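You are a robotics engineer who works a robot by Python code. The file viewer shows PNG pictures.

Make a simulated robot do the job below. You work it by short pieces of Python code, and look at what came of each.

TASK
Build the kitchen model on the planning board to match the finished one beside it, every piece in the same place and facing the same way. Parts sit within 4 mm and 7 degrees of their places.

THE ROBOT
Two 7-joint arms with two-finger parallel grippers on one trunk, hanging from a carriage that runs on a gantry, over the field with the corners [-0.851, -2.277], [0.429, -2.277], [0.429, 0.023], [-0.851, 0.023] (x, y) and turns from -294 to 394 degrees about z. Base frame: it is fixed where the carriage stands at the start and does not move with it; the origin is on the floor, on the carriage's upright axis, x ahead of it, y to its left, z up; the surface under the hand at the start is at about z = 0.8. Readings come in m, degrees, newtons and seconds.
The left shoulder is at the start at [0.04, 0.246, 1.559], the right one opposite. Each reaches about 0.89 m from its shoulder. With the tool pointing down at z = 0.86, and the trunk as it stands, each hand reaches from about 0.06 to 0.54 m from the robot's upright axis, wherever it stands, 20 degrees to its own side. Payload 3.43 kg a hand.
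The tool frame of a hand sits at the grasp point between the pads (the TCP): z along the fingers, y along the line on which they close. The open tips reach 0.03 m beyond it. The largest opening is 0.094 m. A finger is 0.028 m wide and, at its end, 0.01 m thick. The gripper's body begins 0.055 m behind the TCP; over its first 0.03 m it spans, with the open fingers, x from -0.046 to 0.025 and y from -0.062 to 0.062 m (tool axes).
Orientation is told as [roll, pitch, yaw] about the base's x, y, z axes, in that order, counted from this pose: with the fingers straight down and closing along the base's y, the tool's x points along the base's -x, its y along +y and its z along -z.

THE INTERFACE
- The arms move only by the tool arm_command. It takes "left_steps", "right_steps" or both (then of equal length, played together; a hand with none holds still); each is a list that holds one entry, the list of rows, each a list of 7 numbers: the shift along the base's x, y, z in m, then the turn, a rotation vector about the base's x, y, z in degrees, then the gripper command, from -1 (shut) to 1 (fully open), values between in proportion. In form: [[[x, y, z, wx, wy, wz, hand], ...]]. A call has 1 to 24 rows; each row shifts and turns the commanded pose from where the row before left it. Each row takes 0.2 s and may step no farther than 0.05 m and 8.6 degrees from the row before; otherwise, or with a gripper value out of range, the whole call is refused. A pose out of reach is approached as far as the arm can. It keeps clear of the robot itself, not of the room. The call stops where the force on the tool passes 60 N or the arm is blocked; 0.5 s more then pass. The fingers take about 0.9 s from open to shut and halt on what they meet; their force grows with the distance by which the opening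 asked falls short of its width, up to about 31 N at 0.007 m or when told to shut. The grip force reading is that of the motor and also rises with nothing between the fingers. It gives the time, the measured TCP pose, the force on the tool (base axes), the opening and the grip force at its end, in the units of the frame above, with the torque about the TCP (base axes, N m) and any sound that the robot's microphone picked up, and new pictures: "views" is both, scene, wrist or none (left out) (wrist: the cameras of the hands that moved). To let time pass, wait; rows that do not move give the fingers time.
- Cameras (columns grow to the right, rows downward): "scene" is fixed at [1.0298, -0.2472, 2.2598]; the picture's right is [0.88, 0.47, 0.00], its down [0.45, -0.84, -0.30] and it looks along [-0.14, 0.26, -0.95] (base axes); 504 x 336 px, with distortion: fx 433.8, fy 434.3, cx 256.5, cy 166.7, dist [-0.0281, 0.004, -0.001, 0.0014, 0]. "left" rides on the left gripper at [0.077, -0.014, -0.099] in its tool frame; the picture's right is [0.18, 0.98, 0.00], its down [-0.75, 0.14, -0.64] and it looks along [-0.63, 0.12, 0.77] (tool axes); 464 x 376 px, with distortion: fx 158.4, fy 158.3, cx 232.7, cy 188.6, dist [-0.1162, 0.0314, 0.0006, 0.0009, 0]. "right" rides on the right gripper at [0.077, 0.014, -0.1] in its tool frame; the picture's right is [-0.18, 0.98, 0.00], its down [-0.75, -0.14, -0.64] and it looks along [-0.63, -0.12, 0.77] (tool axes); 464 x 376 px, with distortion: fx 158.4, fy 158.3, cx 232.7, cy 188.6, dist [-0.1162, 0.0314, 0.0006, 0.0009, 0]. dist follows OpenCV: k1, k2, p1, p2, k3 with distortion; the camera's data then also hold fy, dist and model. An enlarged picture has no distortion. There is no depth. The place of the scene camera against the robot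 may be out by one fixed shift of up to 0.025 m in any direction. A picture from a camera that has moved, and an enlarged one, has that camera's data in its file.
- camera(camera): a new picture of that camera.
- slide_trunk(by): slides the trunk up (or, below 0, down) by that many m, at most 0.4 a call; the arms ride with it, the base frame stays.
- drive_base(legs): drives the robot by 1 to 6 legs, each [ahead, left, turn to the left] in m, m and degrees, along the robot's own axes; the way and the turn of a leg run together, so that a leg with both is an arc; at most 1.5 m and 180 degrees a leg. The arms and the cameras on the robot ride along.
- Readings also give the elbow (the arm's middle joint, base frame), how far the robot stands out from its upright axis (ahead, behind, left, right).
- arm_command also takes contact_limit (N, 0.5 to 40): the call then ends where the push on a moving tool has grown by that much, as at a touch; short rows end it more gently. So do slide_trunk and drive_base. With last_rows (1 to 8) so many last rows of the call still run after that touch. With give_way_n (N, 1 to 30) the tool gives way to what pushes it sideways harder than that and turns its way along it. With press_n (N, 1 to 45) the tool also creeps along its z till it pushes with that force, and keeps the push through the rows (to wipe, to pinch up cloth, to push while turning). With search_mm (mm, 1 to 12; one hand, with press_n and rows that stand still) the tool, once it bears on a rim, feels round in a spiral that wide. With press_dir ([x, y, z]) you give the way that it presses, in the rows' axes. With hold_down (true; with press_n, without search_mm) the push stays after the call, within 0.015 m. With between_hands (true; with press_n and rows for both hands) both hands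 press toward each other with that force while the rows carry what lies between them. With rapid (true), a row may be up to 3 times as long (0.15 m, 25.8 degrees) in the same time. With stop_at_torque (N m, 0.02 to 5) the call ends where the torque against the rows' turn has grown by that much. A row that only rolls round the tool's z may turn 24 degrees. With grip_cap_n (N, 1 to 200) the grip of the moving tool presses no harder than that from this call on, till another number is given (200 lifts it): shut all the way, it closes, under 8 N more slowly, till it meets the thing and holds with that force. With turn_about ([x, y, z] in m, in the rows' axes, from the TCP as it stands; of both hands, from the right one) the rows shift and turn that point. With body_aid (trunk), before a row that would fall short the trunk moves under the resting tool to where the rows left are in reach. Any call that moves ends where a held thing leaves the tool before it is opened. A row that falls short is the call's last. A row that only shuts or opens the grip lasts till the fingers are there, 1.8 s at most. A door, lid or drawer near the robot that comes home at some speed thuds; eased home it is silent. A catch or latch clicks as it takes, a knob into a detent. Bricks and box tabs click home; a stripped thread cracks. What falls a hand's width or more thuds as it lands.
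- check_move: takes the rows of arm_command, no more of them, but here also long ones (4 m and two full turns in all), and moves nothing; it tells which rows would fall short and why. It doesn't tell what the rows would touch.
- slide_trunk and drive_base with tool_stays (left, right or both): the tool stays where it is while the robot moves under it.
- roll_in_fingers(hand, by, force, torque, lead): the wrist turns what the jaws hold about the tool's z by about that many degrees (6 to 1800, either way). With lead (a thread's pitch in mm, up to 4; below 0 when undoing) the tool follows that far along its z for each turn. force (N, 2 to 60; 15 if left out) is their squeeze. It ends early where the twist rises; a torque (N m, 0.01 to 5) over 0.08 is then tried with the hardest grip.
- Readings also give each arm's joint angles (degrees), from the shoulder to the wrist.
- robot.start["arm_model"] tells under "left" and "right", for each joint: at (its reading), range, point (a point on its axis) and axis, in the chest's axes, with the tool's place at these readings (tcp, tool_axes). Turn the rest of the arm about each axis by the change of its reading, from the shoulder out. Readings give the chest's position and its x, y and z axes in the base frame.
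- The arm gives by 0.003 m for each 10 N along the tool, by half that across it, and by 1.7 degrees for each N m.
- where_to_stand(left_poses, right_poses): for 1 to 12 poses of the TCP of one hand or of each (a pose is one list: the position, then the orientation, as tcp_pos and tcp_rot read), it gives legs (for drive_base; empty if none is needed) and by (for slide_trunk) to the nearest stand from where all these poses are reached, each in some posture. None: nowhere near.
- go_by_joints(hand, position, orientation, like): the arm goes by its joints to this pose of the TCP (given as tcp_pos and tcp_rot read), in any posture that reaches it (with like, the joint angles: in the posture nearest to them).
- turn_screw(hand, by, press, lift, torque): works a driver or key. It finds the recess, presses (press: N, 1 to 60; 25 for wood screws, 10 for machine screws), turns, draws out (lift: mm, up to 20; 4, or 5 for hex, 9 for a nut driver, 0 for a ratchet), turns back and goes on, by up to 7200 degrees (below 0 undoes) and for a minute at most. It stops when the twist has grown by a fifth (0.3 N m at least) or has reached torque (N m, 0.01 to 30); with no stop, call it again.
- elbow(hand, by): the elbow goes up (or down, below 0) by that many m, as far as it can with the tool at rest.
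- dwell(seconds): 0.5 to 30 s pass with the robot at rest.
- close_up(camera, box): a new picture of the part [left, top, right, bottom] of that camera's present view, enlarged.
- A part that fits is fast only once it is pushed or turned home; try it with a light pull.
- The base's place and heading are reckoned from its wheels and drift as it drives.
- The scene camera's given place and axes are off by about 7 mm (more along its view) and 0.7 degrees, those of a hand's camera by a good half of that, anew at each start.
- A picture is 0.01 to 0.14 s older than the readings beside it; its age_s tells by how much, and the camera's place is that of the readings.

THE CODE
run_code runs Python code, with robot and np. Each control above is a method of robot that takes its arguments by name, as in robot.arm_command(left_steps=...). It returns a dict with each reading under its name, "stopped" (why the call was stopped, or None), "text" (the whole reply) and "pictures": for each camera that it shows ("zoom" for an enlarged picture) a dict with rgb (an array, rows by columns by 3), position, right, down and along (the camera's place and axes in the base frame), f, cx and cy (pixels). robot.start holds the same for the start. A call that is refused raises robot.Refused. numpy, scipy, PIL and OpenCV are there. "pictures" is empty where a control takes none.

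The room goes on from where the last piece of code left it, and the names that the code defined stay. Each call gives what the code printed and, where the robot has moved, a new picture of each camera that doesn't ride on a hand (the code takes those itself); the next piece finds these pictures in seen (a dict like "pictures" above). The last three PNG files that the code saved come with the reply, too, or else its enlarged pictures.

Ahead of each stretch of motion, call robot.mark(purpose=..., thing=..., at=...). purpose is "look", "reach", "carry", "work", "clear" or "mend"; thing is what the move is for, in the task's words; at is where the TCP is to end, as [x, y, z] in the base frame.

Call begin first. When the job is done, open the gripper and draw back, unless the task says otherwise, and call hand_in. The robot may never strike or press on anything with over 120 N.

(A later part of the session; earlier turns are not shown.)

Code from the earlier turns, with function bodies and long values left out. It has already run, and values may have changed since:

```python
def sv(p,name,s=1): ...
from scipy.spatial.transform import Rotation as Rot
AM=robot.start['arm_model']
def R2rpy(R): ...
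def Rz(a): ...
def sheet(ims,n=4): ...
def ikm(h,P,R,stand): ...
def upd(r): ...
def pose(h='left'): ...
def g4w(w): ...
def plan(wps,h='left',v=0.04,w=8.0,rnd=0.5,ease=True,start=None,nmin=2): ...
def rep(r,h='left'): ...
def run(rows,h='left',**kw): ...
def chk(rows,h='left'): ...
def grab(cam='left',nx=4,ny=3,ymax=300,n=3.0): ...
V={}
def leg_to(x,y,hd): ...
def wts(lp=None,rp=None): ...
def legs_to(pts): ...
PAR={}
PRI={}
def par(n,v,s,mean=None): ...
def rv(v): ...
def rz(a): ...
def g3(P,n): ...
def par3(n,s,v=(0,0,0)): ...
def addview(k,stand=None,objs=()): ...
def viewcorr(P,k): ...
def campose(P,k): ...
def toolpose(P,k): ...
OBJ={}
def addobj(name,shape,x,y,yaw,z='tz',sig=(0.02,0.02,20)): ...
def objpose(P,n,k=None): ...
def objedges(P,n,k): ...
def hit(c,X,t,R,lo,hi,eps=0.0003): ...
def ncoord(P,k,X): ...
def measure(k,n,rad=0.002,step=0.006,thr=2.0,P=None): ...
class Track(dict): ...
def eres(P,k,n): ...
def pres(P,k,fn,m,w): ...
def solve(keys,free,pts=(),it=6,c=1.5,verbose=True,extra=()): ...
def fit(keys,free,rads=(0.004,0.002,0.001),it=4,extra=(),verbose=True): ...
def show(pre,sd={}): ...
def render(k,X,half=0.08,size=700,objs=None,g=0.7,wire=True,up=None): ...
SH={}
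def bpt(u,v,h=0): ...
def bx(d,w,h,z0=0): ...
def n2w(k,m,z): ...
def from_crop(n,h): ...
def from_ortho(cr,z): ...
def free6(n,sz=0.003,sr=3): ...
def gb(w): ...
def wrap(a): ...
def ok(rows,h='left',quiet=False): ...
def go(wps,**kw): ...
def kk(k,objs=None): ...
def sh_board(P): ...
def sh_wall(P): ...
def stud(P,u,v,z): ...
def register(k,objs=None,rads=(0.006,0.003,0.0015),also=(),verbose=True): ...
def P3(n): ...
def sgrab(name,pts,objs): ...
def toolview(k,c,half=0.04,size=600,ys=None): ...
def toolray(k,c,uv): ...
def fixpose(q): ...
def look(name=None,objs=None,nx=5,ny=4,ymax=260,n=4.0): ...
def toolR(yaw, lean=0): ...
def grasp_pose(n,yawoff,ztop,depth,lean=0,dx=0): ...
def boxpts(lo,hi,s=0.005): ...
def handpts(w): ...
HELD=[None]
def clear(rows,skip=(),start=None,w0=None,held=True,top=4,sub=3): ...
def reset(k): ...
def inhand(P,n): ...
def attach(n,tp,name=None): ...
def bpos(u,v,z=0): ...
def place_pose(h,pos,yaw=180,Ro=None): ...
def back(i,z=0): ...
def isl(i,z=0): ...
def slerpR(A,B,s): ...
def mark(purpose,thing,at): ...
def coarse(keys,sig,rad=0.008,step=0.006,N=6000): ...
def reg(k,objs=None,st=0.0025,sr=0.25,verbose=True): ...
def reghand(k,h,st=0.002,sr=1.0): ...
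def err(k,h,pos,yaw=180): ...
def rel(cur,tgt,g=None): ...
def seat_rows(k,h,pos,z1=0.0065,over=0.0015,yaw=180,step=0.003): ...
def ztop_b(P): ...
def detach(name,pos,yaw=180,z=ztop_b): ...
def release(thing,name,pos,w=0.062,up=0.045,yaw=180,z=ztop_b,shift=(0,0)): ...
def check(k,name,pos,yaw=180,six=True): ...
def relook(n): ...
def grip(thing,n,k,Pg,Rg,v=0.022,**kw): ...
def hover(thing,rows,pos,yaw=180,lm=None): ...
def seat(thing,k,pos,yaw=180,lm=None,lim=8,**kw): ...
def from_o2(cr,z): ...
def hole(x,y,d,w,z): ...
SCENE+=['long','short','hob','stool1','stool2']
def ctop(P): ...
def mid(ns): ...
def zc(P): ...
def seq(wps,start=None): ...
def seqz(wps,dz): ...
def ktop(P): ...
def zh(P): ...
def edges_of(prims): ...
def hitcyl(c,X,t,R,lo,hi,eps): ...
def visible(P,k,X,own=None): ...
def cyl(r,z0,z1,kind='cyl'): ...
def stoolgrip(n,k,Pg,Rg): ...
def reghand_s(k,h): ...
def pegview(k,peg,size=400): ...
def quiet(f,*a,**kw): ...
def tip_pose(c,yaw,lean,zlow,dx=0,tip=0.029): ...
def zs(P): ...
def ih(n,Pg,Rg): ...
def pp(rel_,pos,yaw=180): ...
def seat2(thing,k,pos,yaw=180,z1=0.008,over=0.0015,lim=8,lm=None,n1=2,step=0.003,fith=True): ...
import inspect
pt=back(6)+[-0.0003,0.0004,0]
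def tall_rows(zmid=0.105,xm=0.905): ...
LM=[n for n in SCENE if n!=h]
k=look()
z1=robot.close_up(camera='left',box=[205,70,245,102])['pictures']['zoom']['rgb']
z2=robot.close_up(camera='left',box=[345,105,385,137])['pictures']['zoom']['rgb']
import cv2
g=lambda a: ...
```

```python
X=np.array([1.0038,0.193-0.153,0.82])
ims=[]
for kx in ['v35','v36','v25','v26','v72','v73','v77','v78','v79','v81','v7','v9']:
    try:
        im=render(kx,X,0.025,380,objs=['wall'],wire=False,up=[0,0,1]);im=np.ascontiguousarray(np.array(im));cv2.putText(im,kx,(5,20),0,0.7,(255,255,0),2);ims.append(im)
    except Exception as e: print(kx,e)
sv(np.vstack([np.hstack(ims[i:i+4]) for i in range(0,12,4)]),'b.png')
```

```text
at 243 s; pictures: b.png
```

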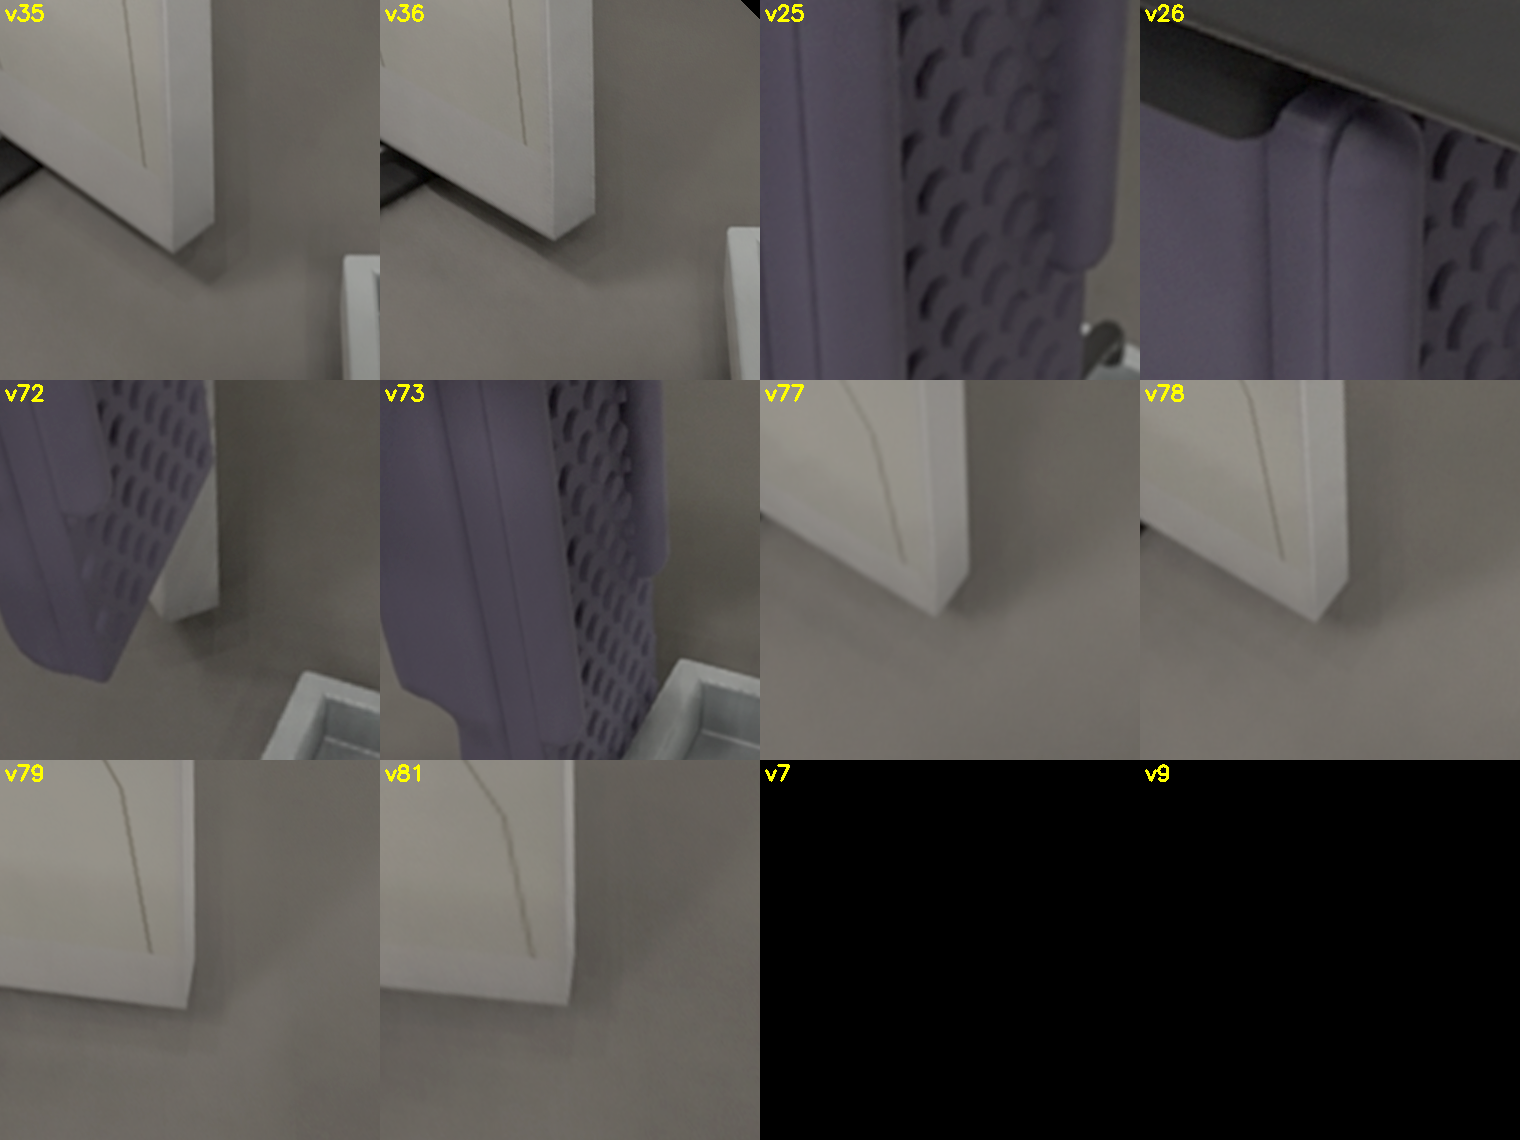

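```python
Ry=lambda d:Rot.from_euler('y',d,degrees=True).as_matrix()
Rx=lambda d:Rot.from_euler('x',d,degrees=True).as_matrix()
def wall_grasp(lean=-6,depth=0.023,dy=0.0):
    t,Rw=objpose(PAR,'wall');Rg=Rw@Rz(180)@toolR(90,lean)
    tipc=t+Rw@np.array([0,-dy,PAR['w.h']-depth])
    return tipc-Rg[:,2]*0.03,Rg
def wpose(lean,roll,du=0,dv=0,dz=0):
    """wall origin (foot centre) relative to slot centre at board surface; lean>0 top toward +x; roll>0 low -y corner"""
    pos=bpos((PAR['b.s0']+PAR['b.s1'])/2+du,dv,dz);Ro=Rz(np.degrees(PAR['B.a']))@Rx(roll)@Ry(lean)@Rz(180)
    return pos,Ro
Pg,Rg=wall_grasp();rl=ih('wall',Pg,Rg)
def tp(w,rl=rl):
    Rt=w[1]@rl[1].T;return w[0]-Rt@rl[0],Rt
print(Pg,R2rpy(Rg),wpose(0,0)[0])
ws=[(Pg+[0,0,0.045],Rg),(Pg,Rg),(Pg+[0,0,0.04],Rg),tp(wpose(13,1.2,0.005,0.002,0.012)),tp(wpose(13,0,0,0,-0.003)),tp(wpose(0,0,0,0,-0.0106))]
for a in ws:
    q,e,el,mg=ikm('left',a[0],a[1],(0.425,-0.193,-20,1.52)) if False else (None,)*4
    print(a[0].round(4),R2rpy(a[1]).round(1))
seq(ws);print(np.array(AM['left']['range']))
sv(np.zeros((8,8,3),np.uint8),'b.png')
```

```text
[0.9977 0.1962 1.0124] [-1.7444  6.0113 89.8349] [0.843  0.2231 0.8177]
[0.9977 0.1962 1.0574] [-1.7  6.  89.8]
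[0.9977 0.1962 1.0124] [-1.7  6.  89.8]
[0.9977 0.1962 1.0524] [-1.7  6.  89.8]
[0.8933 0.2241 1.026 ] [13.   4.6 91.4]
[0.8883 0.2263 1.011 ] [13.1  5.8 91.4]
[0.843  0.2262 1.0086] [ 0.  6. 90.]
6 rows: every row is in reach
[[ -66.  170.]
 [ -23.  147.]
 [-147.  147.]
 [   2.  144.]
 [ -84.   84.]
 [-115.  115.]
 [-172.  172.]]
at 243 s; pictures: scene, b.png
```

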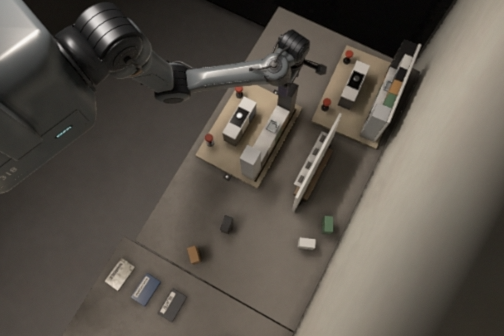

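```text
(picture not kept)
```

```python
p,R=pose()
rows=plan([(p*0.5+Pg*0.5+[0,0,0.04],slerpR(R,Rg,0.55),g4w(0.05)),(Pg-Rg[:,2]*0.042,Rg,g4w(0.034))]);c=clear(rows);assert c>0.008 and ok(rows)
mark('reach','wall',Pg);r=run(rows)
k=look();reg(k,[n for n in SCENE if n!='wall'])
b=objpose(PAR,'wall');sd=fit(kk(k,['wall']),('wall.',),rads=(0.002,0.0008));a=objpose(PAR,'wall')
print((a[0]-b[0])*1000,Rot.from_matrix(a[1]@b[1].T).as_rotvec(degrees=True));show('wall.',sd)
sv(V[k]['full']['rgb'],'b.png');sv(render(k,a[0]+[0,-0.06,0.09],0.13,900),'c.png')
```

```text
clear: wall/f- 19.5@12, wall/f+ 21.5@13, Ptall/f- 24.5@1 of 13
13 rows: every row is in reach
t 246.2 stopped None | pos [0.9987, 0.1997, 1.0545] rot [-1.6, 6.3, 89.7] F [0.4, 0.4, 0.0] T [0.01, -0.02, 0.0] w 0.038 gf 0.1 q [14.9, 9.4, 42.6, 83.8, 14.9, -102.4, 52.1] chest [0.4257, -0.1931, 1.5201]
   > left joints allow a turn about the tool's z of: [60.0, -170.0]
   > stops so far: 4
n 646 med 0.57 in 0.96
v86.t0=0.31±0.08  v86.t1=-0.18±0.07  v86.t2=0.79±0.08  v86.r0=-0.08±0.02  v86.r1=0.08±0.02  v86.r2=-0.03±0.01
n 129 med 0.41 in 0.96
[ 0.0683  0.2854 -0.5148] [ 0.1198 -0.1059 -0.0229]
wall.x=1003.91±0.07  wall.y=193.30±0.23  wall.a=179.99±0.02  wall.z=8.43±0.14  wall.rp=1.84±0.03  wall.rq=-0.11±0.11
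at 246 s; pictures: scene, b.png, c.png
```

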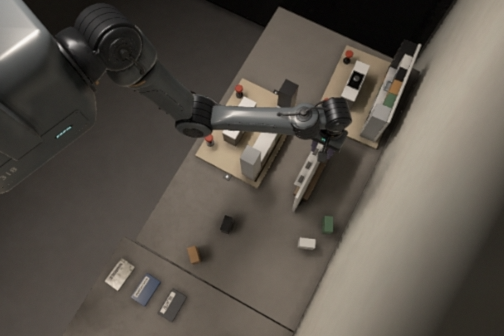

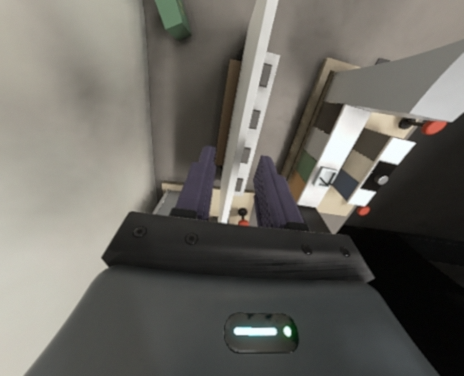

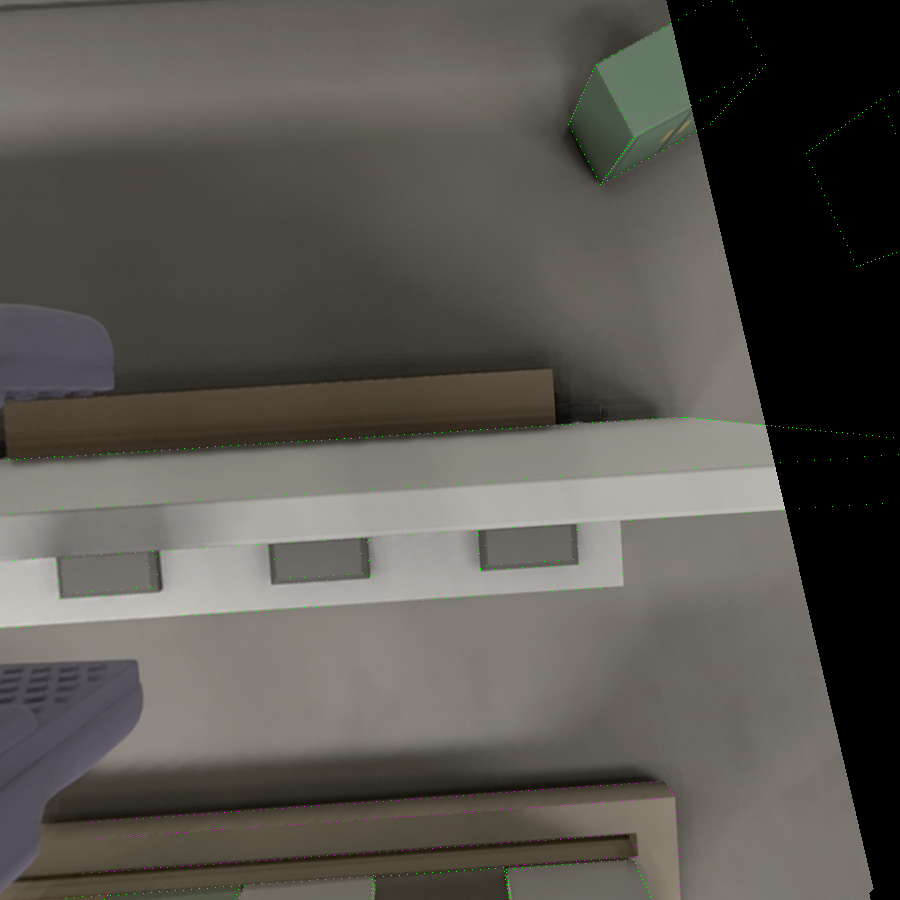

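```python
Pg,Rg=wall_grasp();Pg=Pg+[0.0005,0,0]
w_before=objpose(PAR,'wall')
h=grip('wall','wall',k,Pg,Rg,v=0.02)
LM=[n for n in SCENE if n!=h]
k=look();reg(k,LM);reghand(k,h,st=0.002,sr=0.7)
a=objpose(PAR,h,k);print((a[0]-w_before[0])*1000,Rot.from_matrix(a[1]@w_before[1].T).as_rotvec(degrees=True));print(inhand(PAR,h))
sv(V[k]['full']['rgb'],'b.png');sv(render(k,a[0]+[0,-0.07,0.09],0.11,900),'c.png')
```

```text
clear: wall/f+ 10.5@2, wall/f- 13.3@4 of 4
t 248.1 stopped None | pos [0.9977, 0.1965, 1.0097] rot [-2.0, 5.7, 89.9] F [-0.2, -0.4, 0.8] T [0.05, 0.01, 0.02] w 0.0075 gf 31.0 q [14.7, 7.9, 43.7, 78.6, 14.8, -95.4, 51.2] chest [0.4257, -0.1931, 1.5201]
   > left joints allow a turn about the tool's z of: [310.0, -180.0]
   > stops so far: 4
n 573 med 0.61 in 0.95
v87.t0=-0.83±0.07  v87.t1=-1.08±0.07  v87.t2=-1.31±0.10  v87.r0=-0.13±0.02  v87.r1=0.03±0.02  v87.r2=-0.12±0.01
n 59 med 0.69 in 0.97
wallH.t0=1.27±0.59  wallH.t1=0.07±0.12  wallH.t2=0.14±0.43  wallH.r0=-0.02±0.03  wallH.r1=0.30±0.28  wallH.r2=-0.02±0.06
[-0.1535 -0.4541 -0.973 ] [-0.2197  0.0043  0.0129]
(array([-0.0167,  0.0006,  0.2008]), array([[ 0.0004,  0.9951,  0.0993],
       [ 1.    , -0.0004, -0.0003],
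       [-0.0003,  0.0993, -0.9951]]))
at 248 s; pictures: scene, b.png, c.png
```

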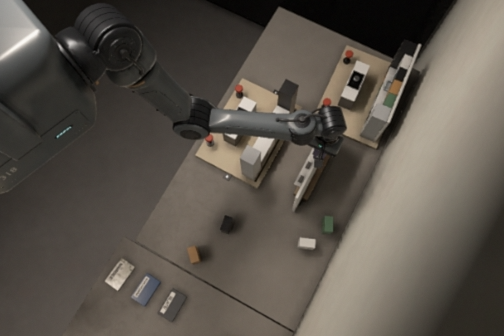

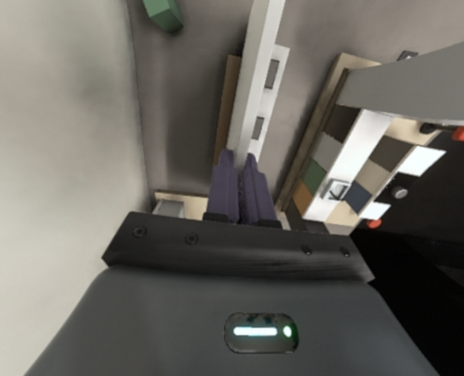

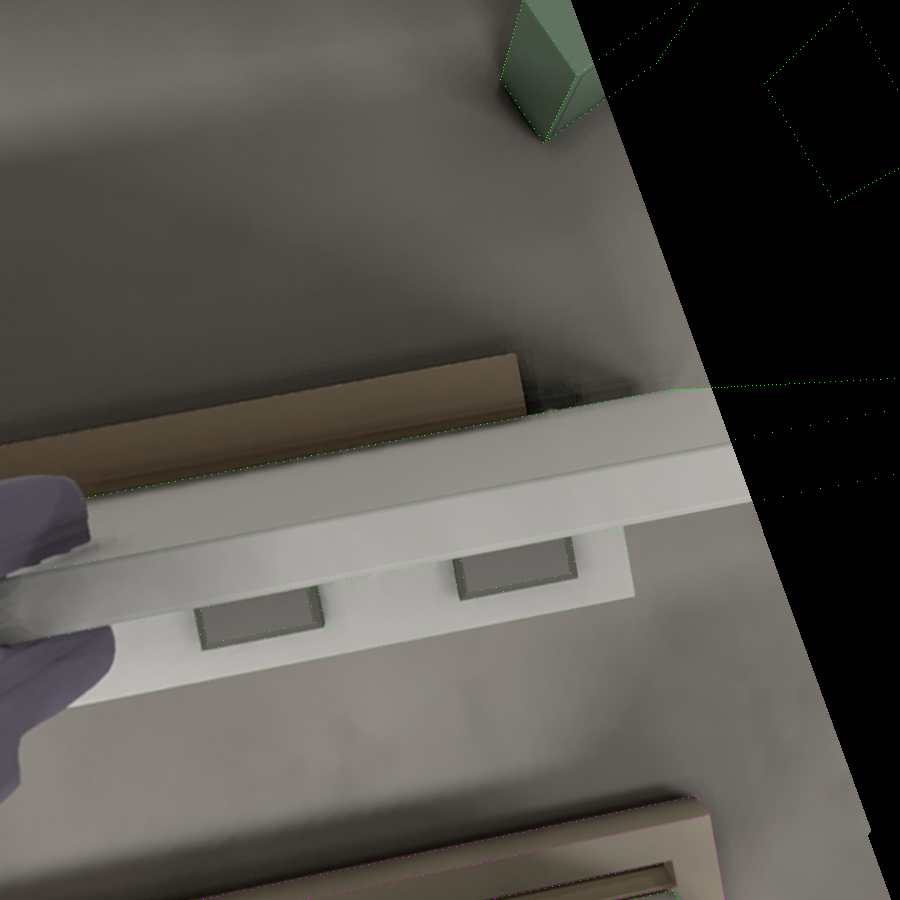

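```python
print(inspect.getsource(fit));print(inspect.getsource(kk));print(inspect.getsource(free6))
vs=['v2','v3','v4','v12','v14','v17','v22','v24','v35','v36','v41','v45','v48','v65','v77','v78','v79','v81','v86']
ks=[x for v_ in vs for x in kk(v_,['wall'])]
old=dict(PAR)
sd=fit(ks,('wall.','w.t','w.l','w.h','w.sl','w.sd','w.sz','w.su','w.st'),rads=(0.0015,0.0008,0.0006));show('wall.',sd);show('w.',sd)
sv(np.zeros((8,8,3),np.uint8),'b.png')
```

```text
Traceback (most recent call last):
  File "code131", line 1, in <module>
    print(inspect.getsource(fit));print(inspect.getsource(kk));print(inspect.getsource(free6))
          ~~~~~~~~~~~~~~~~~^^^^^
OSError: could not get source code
at 248 s; pictures: none, as the robot has not moved
```

```python
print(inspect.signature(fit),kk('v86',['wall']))
vs=['v2','v3','v4','v12','v14','v17','v22','v24','v35','v36','v41','v45','v48','v65','v77','v78','v79','v81','v86']
ks=[x for v_ in vs for x in kk(v_,['wall'])]
old=dict(PAR)
sd=fit(ks,('wall.','w.t','w.l','w.h','w.sl','w.sd','w.sz','w.su','w.st'),rads=(0.0015,0.0008,0.0006));show('wall.',sd);show('w.',sd)
print({n:PRI[n] for n in PRI if n.startswith(('w.','wall'))})
sv(np.zeros((8,8,3),np.uint8),'b.png')
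```

```text
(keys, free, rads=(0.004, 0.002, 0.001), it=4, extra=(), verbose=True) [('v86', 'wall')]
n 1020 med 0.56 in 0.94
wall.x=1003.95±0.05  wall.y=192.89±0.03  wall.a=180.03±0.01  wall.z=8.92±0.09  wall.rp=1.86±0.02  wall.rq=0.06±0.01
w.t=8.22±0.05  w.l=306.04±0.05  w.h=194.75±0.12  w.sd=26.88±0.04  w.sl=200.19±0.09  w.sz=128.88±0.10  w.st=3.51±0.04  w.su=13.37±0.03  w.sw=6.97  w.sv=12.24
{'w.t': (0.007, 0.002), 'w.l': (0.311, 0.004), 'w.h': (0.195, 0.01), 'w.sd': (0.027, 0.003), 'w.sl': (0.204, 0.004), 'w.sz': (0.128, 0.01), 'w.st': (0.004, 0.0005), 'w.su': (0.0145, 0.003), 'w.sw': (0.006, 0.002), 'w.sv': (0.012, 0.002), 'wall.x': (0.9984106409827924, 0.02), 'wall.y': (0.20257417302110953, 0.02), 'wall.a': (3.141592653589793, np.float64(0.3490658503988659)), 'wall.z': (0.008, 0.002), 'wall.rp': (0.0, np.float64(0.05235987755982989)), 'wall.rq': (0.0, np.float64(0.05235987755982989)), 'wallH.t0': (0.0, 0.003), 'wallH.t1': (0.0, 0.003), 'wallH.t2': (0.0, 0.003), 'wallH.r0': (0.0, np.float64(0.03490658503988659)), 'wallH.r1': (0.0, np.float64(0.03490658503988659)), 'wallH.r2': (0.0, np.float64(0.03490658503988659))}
at 248 s; pictures: b.png
```

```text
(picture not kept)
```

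```python
tw,Rw=objpose(PAR,'wall');pt_,Rt_=toolpose(PAR,k)
OBJ[h]['rel']=((tw-pt_)@Rt_,Rt_.T@Rw)
for i in range(3): PAR[h+'.t%d'%i]=0;PAR[h+'.r%d'%i]=0
PRI[h+'.t0']=(0,0.0004);PRI[h+'.t2']=(0,0.0005);PRI[h+'.r1']=(0,np.radians(0.15))
sd=fit(kk(k,[h]),(h+'.',),rads=(0.001,0.0006));show(h+'.',sd);print(inhand(PAR,h))
def wtp(*a,**kw): return tp(wpose(*a,**kw),inhand(PAR,HELD[0]))
def werr(k,n=None):
    t,R=objpose(PAR,n or HELD[0],k);p0,R0=wpose(0,0);Rb=Rz(np.degrees(PAR['B.a']))
    rvv=Rot.from_matrix(R@R0.T).as_euler('yxz',degrees=True)
    print('foot centre mm',((t-p0)@Rb*1000).round(2),'lean,roll,yaw',rvv.round(2))
    for nm,sy in (('-y',1),('+y',-1)):
        print('  end',nm,'back edge',((t+R@np.array([-PAR['w.t']/2,sy*PAR['w.l']/2,0])-p0)@Rb*1000).round(2),'front edge',((t+R@np.array([PAR['w.t']/2,sy*PAR['w.l']/2,0])-p0)@Rb*1000).round(2))
    print('  slot half',round((PAR['b.s1']-PAR['b.s0'])/2*1000,2),round(PAR['b.sl']*1000,2),'shelf front centre',((t+R@np.array([PAR['w.t']/2+PAR['w.sd'],0,PAR['w.sz']-0.0035])-p0)@Rb*1000).round(2))
p,R=pose();H1=wtp(13,1.2,0.006,0.002,0.013)
up=Rw[:,2]
rows=plan([(p+up*0.028,R),(p+up*0.048+[-0.012,0.003,0],R),((p+H1[0])/2+[-0.01,0.008,0.04],slerpR(R,H1[1],0.55)),(H1[0]+[0.014,0,0.012],H1[1]),H1],v=0.028)
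c=clear(rows,top=6);ok(rows)
pp_,RR_=p.copy(),R.copy();ti,Ri=inhand(PAR,h)
for rw in rows:
    pp_=pp_+rw[:3];RR_=rv(np.radians(rw[3:6]))@RR_;print((pp_+RR_@ti).round(4))
sv(np.zeros((8,8,3),np.uint8),'b.png')
```

```text
n 55 med 0.56 in 0.98
wallH.t0=-0.22±0.22  wallH.t1=0.23±0.10  wallH.t2=0.66±0.26  wallH.r0=-0.05±0.03  wallH.r1=-0.01±0.11  wallH.r2=0.01±0.05
(array([-0.0168,  0.0006,  0.2   ]), array([[ 0.0006,  0.9949,  0.1006],
       [ 1.    , -0.0005, -0.0007],
       [-0.0007,  0.1006, -0.9949]]))
clear: Pdw/held 6.6@8, Porange/held 6.6@8, Pgreen/held 6.6@8, Poven/held 6.8@8, Pfridge/held 7.5@8, Ptall/held 7.9@8 of 8
8 rows: every row is in reach
[1.0037 0.1934 0.819 ]
[1.0001 0.1941 0.8382]
[0.9856 0.1982 0.8539]
[0.9514 0.2071 0.8572]
[0.9162 0.2161 0.856 ]
[0.8803 0.2223 0.8477]
[0.8565 0.2249 0.8371]
[0.849  0.2251 0.8307]
at 248 s; pictures: scene, b.png
```

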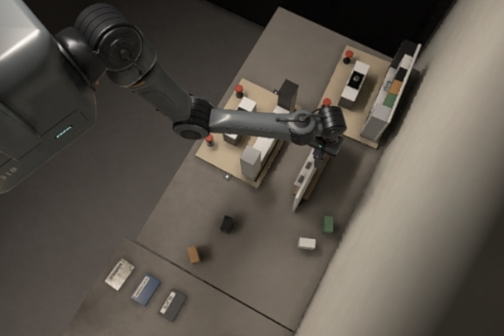

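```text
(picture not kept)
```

```python
H1=wtp(13,1.2,0.008,0.002,0.013)
r0=[[*map(float,up*d),0,0,0,-1] for d in (0.006,0.014,0.018)];p1=p+up*0.038
rows=r0+plan([(p1+[-0.012,0.003,0.012],R),((p+H1[0])/2+[-0.01,0.008,0.04],slerpR(R,H1[1],0.55)),(H1[0]+[0.014,0,0.012],H1[1]),H1],v=0.024,start=(p1,R))
c=clear(rows,top=6);assert c>0.006 and ok(rows)
mark('carry','wall',wtp(0,0,0,0,-0.0106)[0]);r=run(rows);assert not r['stopped']
k=look();reg(k,LM);sd=fit(kk(k,[h]),(h+'.',),rads=(0.0012,0.0006));show(h+'.',sd);werr(k)
sv(V[k]['full']['rgb'],'b.png');sv(render(k,bpos(0.03,-0.07,0.0),0.11,1000),'c.png')
```

```text
clear: Pdw/held 8.6@10, Porange/held 8.6@10, Pgreen/held 8.6@10, table/held 8.7@1, Poven/held 8.8@10, B/held 8.9@10 of 10
10 rows: every row is in reach
t 250.6 stopped None | pos [0.8951, 0.225, 1.0286] rot [13.0, 4.3, 91.1] F [-0.6, 0.6, -2.2] T [0.03, -0.07, 0.02] w 0.0075 gf 30.9 q [2.5, 10.9, 41.1, 89.0, 15.3, -112.6, 53.2] chest [0.4257, -0.1932, 1.5201]
   > left joints allow a turn about the tool's z of: [40.0, -130.0]
   > stops so far: 4
n 395 med 0.54 in 0.91
v88.t0=-1.01±0.08  v88.t1=0.47±0.07  v88.t2=-0.23±0.09  v88.r0=0.01±0.02  v88.r1=-0.03±0.02  v88.r2=-0.03±0.02
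n 56 med 0.7 in 0.95
wallH.t0=-0.13±0.23  wallH.t1=-0.51±0.10  wallH.t2=0.68±0.26  wallH.r0=0.14±0.03  wallH.r1=0.01±0.11  wallH.r2=0.10±0.05
foot centre mm [ 7.14  3.09 15.03] lean,roll,yaw [12.95  1.06 -0.18]
  end -y back edge [  10.65 -149.91   11.26] front edge [   2.64 -149.91   13.1 ]
  end +y back edge [ 11.63 156.08  16.96] front edge [  3.62 156.08  18.8 ]
  slot half 4.56 153.57 shelf front centre [  5.03   0.69 144.14]
at 251 s; pictures: scene, b.png, c.png
```

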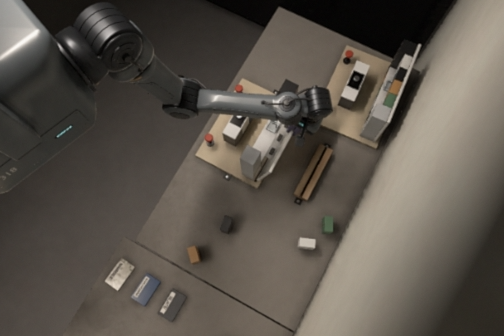

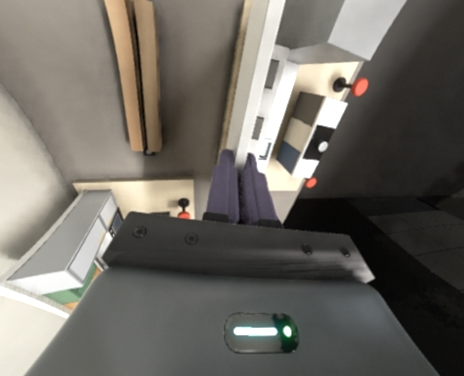

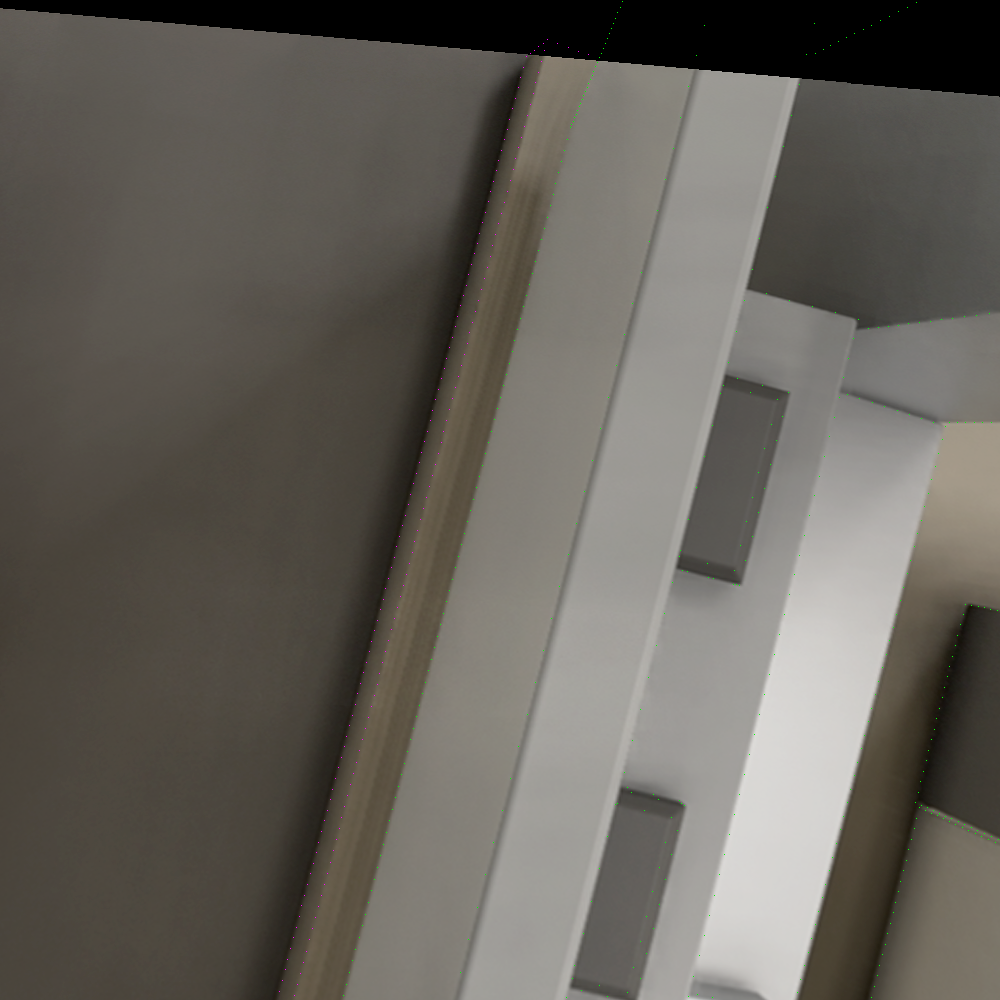

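```python
def wmove(k,tg,n=2):
    a=np.array(rel(toolpose(PAR,k),tg));a[:6]/=n;return [list(map(float,a))]*n
def wlook():
    k=look();reg(k,LM);sd=fit(kk(k,[h]),(h+'.',),rads=(0.0012,0.0006));show(h+'.',sd);werr(k);return k
rows=wmove(k,wtp(12.5,1.1,0.0,0.0018,0.0068),3);assert ok(rows)
r=run(rows,contact_limit=6)
k=wlook()
sv(render(k,bpos(0.03,-0.10,0.0),0.07,1000),'c.png')
```

```text
3 rows: every row is in reach
t 251.6 stopped None | pos [0.8873, 0.2229, 1.0192] rot [12.6, 4.3, 91.5] F [-0.2, -0.2, -2.5] T [0.03, -0.06, -0.04] w 0.0075 gf 31.1 q [1.3, 9.5, 41.7, 89.7, 15.7, -111.2, 52.9] chest [0.4257, -0.1931, 1.5201]
   > left joints allow a turn about the tool's z of: [40.0, -140.0]
   > stops so far: 4
n 389 med 0.56 in 0.92
v89.t0=-1.00±0.07  v89.t1=0.35±0.07  v89.t2=-0.55±0.09  v89.r0=0.02±0.02  v89.r1=-0.00±0.02  v89.r2=0.04±0.02
n 54 med 0.73 in 0.96
wallH.t0=-0.11±0.23  wallH.t1=-0.50±0.11  wallH.t2=0.67±0.26  wallH.r0=0.12±0.03  wallH.r1=0.01±0.11  wallH.r2=0.15±0.05
foot centre mm [0.48 0.82 5.6 ] lean,roll,yaw [12.49  1.21  0.17]
  end -y back edge [   4.95 -152.14    1.48] front edge [  -3.08 -152.2     3.26]
  end +y back edge [  4.03 153.84   7.95] front edge [ -3.99 153.78   9.72]
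  slot half 4.56 153.57 shelf front centre [ -2.66  -1.92 134.68]
at 252 s; pictures: scene, c.png
```

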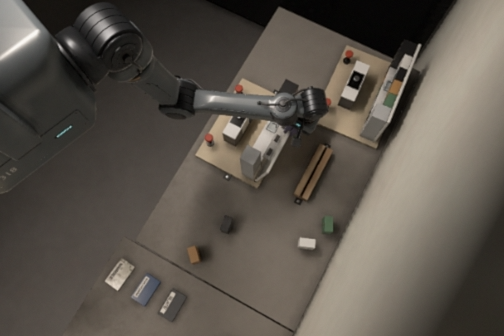

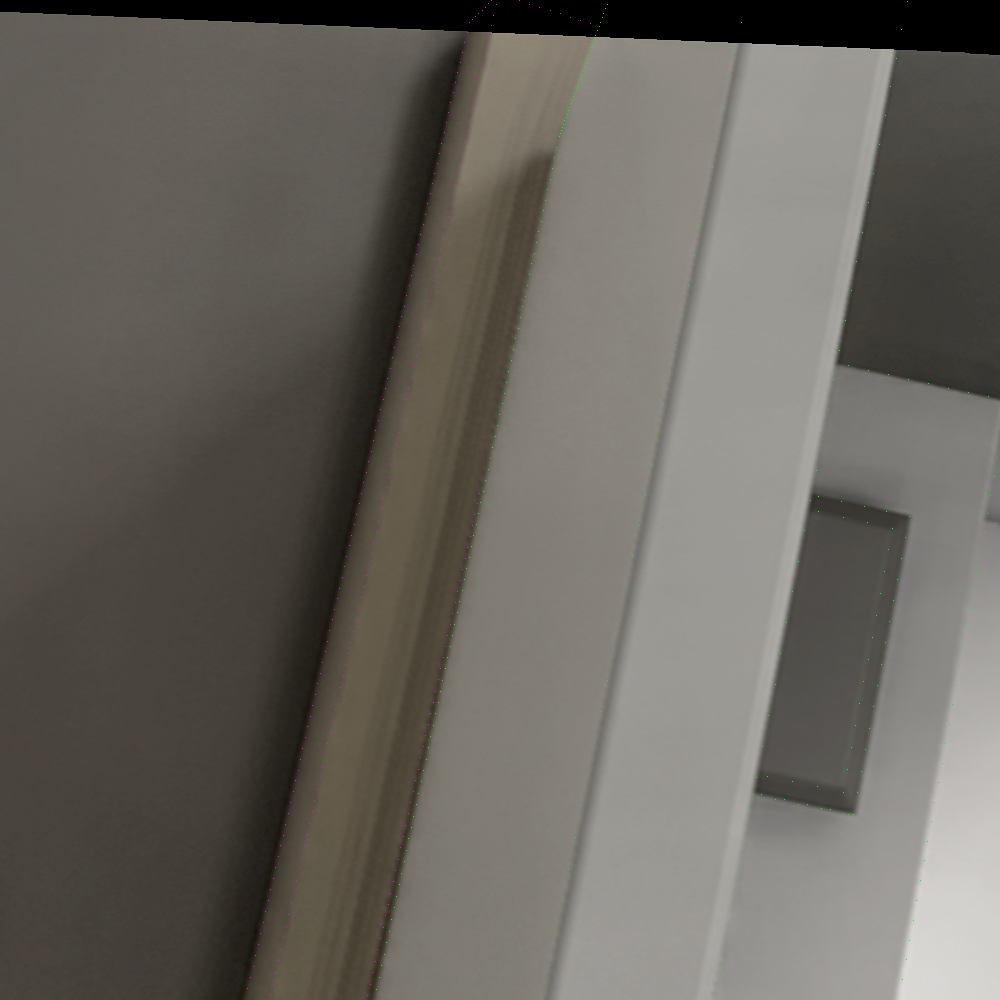

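```python
a=wtp(12.5,1.1,-0.0008,0.0011,0.0056);b=wtp(12.5,0.9,-0.0006,0.0011,-0.0008)
rows=wmove(k,a,1);d=np.array(rel(a,b));d[:6]/=3;rows+=[list(map(float,d))]*3;assert ok(rows)
r=run(rows,contact_limit=5)
k=wlook()
sv(render(k,bpos(0.03,-0.10,0.0),0.07,1000),'c.png')
```

```text
4 rows: every row is in reach
t 252.8 stopped None | pos [0.8861, 0.2235, 1.0136] rot [12.5, 4.3, 91.4] F [1.1, -0.1, -2.3] T [-0.03, -0.08, -0.05] w 0.0075 gf 30.9 q [1.3, 9.2, 41.9, 88.9, 15.7, -110.1, 52.6] chest [0.4257, -0.1931, 1.5201]
   > left joints allow a turn about the tool's z of: [40.0, -140.0]
   > stops so far: 4
n 388 med 0.57 in 0.91
v90.t0=-0.15±0.07  v90.t1=-1.15±0.06  v90.t2=0.03±0.09  v90.r0=-0.09±0.02  v90.r1=0.02±0.02  v90.r2=-0.02±0.02
n 47 med 0.79 in 0.89
wallH.t0=-0.09±0.23  wallH.t1=-0.85±0.17  wallH.t2=0.60±0.29  wallH.r0=0.19±0.04  wallH.r1=0.00±0.11  wallH.r2=0.23±0.06
foot centre mm [-0.68  1.1  -0.64] lean,roll,yaw [12.43  1.15 -0.02]
  end -y back edge [   3.28 -151.87   -4.62] front edge [  -4.75 -151.91   -2.85]
  end +y back edge [  3.38 154.11   1.57] front edge [ -4.65 154.08   3.34]
  slot half 4.56 153.57 shelf front centre [ -3.96  -1.51 128.44]
at 253 s; pictures: scene, c.png
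```

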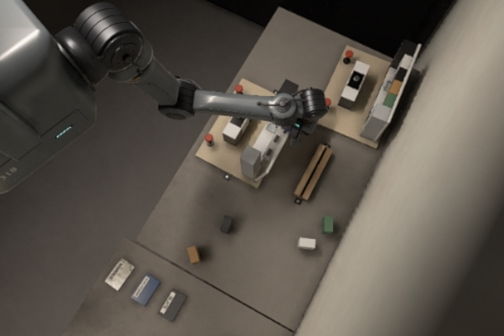

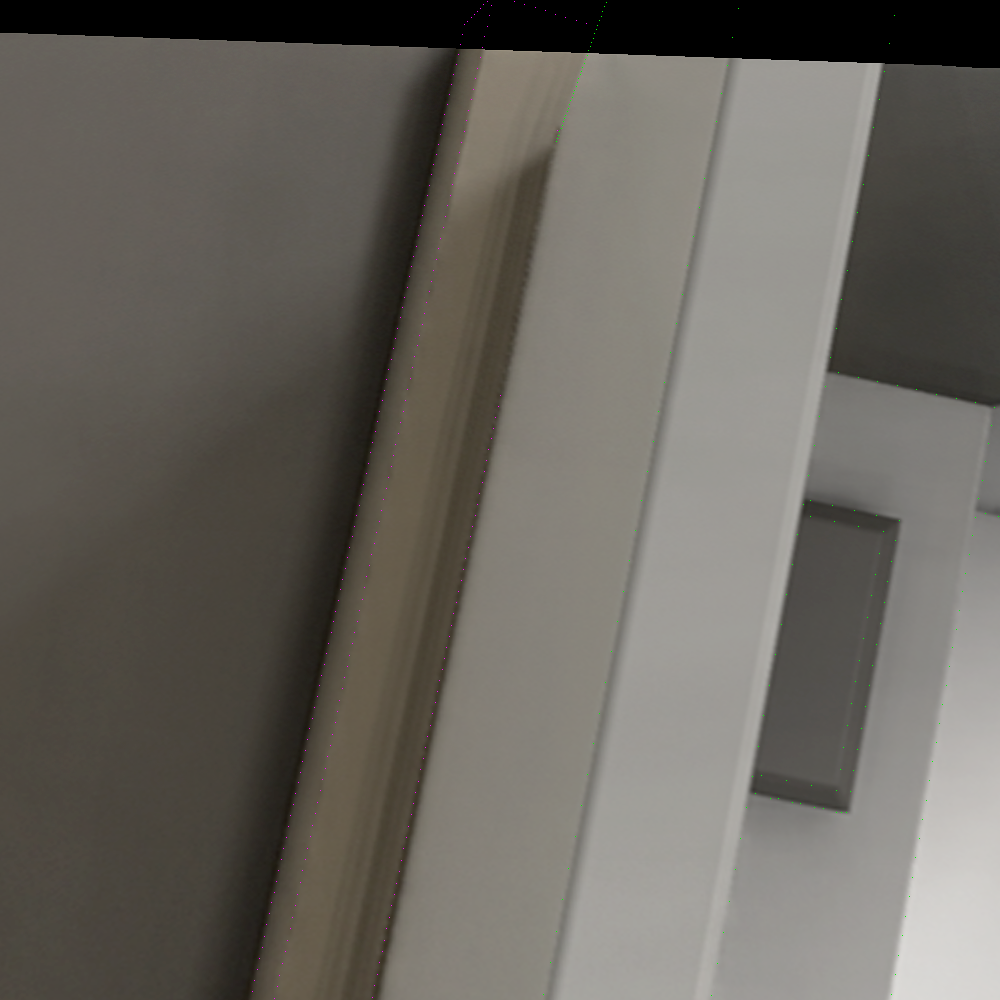

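```python
a=wtp(12.5,0.6,-0.0002,-0.0003,-0.0016);b=wtp(12.2,-0.05,0.0,-0.0003,-0.0036)
rows=wmove(k,a,2);d=np.array(rel(a,b));d[:6]/=2;rows+=[list(map(float,d))]*2;assert ok(rows)
r=run(rows,contact_limit=6)
k=wlook()
ps=robot.camera(camera='scene')['pictures']['scene']
s=sgrab('s3',[bpos(0.03,-0.15,0.02),bpos(0.03,0.15,0.02)],LM+[h])
sv(np.hstack([render(k,bpos(0.03,-0.10,0.0),0.07,700),render('s0',bpos(0.03,-0.15,0.02),0.06,700) if False else np.array(cv2.resize(V['s3']['tiles'][0]['rgb'],(1050,700)))]),'c.png')
```

```text
4 rows: every row is in reach
t 253.9 stopped None | pos [0.8863, 0.2262, 1.0107] rot [12.7, 5.9, 91.3] F [-0.4, -0.2, -2.5] T [-0.02, 0.2, -0.11] w 0.0075 gf 31.0 q [2.4, 9.1, 43.5, 87.6, 15.3, -110.2, 51.1] chest [0.4256, -0.1931, 1.5201]
   > left joints allow a turn about the tool's z of: [40.0, -150.0]
   > stops so far: 4
n 388 med 0.58 in 0.92
v91.t0=-1.18±0.07  v91.t1=-0.63±0.07  v91.t2=0.28±0.09  v91.r0=-0.04±0.02  v91.r1=0.03±0.02  v91.r2=-0.06±0.02
n 46 med 0.89 in 0.93
wallH.t0=-0.11±0.23  wallH.t1=-0.52±0.17  wallH.t2=0.63±0.28  wallH.r0=0.10±0.04  wallH.r1=-0.00±0.11  wallH.r2=0.22±0.06
foot centre mm [ 0.02 -0.78 -2.46] lean,roll,yaw [12.43 -0.18 -0.15]
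  end -y back edge [   3.62 -153.81   -2.89] front edge [  -4.4  -153.78   -1.12]
  end +y back edge [  4.45 152.23  -3.81] front edge [ -3.58 152.26  -2.04]
  slot half 4.56 153.57 shelf front centre [ -3.24  -0.38 126.64]
at 254 s; pictures: scene, c.png
```

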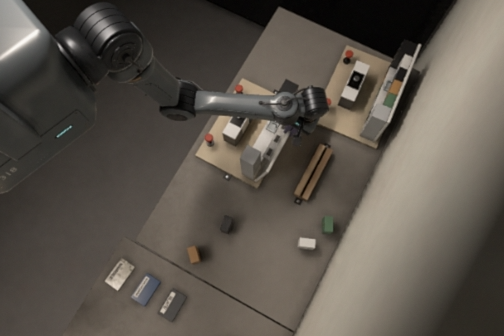

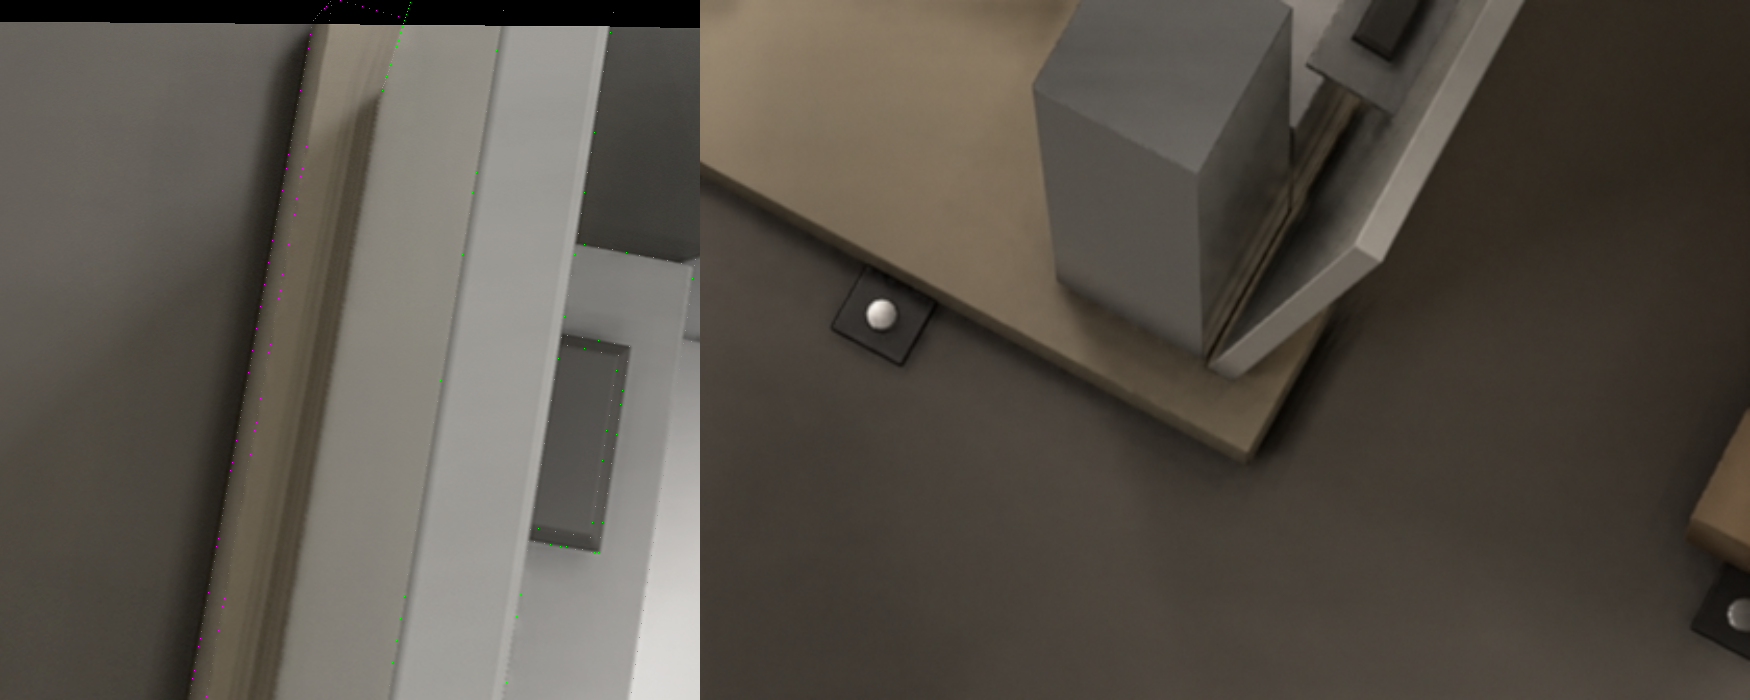

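```python
wp=[(11.3,-0.0034),(9.8,-0.0042),(8.2,-0.0052),(6.6,-0.0062),(5.0,-0.0073),(3.5,-0.0083),(2.1,-0.009),(1.0,-0.0095),(0.4,-0.0103),(0.3,-0.0118),(0.3,-0.013)]
cur=toolpose(PAR,k);rows=[]
for l,dz in wp:
    t_=wtp(l,0,0,-0.0002,dz);rows.append(rel(cur,t_));cur=t_
assert ok(rows);clear(rows,start=toolpose(PAR,k),skip=('B',),top=8)
r=run(rows,contact_limit=8)
k=wlook()
s=sgrab('s3',[bpos(0.03,-0.15,0.05),bpos(0.03,0.15,0.05)],LM+[h])
sv(np.hstack([render(k,bpos(0.02,-0.08,0.08),0.09,700),np.array(cv2.resize(V['s3']['tiles'][0]['rgb'],(1050,700)))]),'c.png')
```

```text
11 rows: every row is in reach
clear: Plong/held -0.4@10, Pdw/held 0.5@10, Porange/held 0.5@10, Pgreen/held 0.6@10, Poven/held 0.8@10, Pfridge/held 1.4@11, Ptall/held 1.9@10, table/held 2.6@11 of 11
t 256.6 stopped None | pos [0.844, 0.2281, 1.0047] rot [0.3, 5.7, 90.1] F [0.1, 0.6, -2.3] T [0.09, -0.02, 0.01] w 0.0075 gf 30.9 q [-0.6, -3.7, 55.0, 100.8, 15.6, -101.2, 39.7] chest [0.4257, -0.1931, 1.5201]
   > left joints allow a turn about the tool's z of: [50.0, -170.0]
   > stops so far: 4
n 382 med 0.59 in 0.95
v92.t0=-0.29±0.07  v92.t1=0.27±0.05  v92.t2=-1.35±0.08  v92.r0=-0.23±0.02  v92.r1=0.04±0.02  v92.r2=-0.09±0.02
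n 45 med 0.59 in 0.96
wallH.t0=-0.24±0.23  wallH.t1=0.16±0.16  wallH.t2=0.72±0.29  wallH.r0=-0.04±0.04  wallH.r1=-0.02±0.11  wallH.r2=0.01±0.06
foot centre mm [ -0.78   0.41 -13.84] lean,roll,yaw [ 0.34 -0.03 -0.02]
  end -y back edge [   3.28 -152.62  -13.78] front edge [  -4.94 -152.61  -13.73]
  end +y back edge [  3.39 153.43 -13.94] front edge [ -4.83 153.43 -13.9 ]
  slot half 4.56 153.57 shelf front centre [-31.03   0.49 111.72]
at 257 s; pictures: scene, c.png
```

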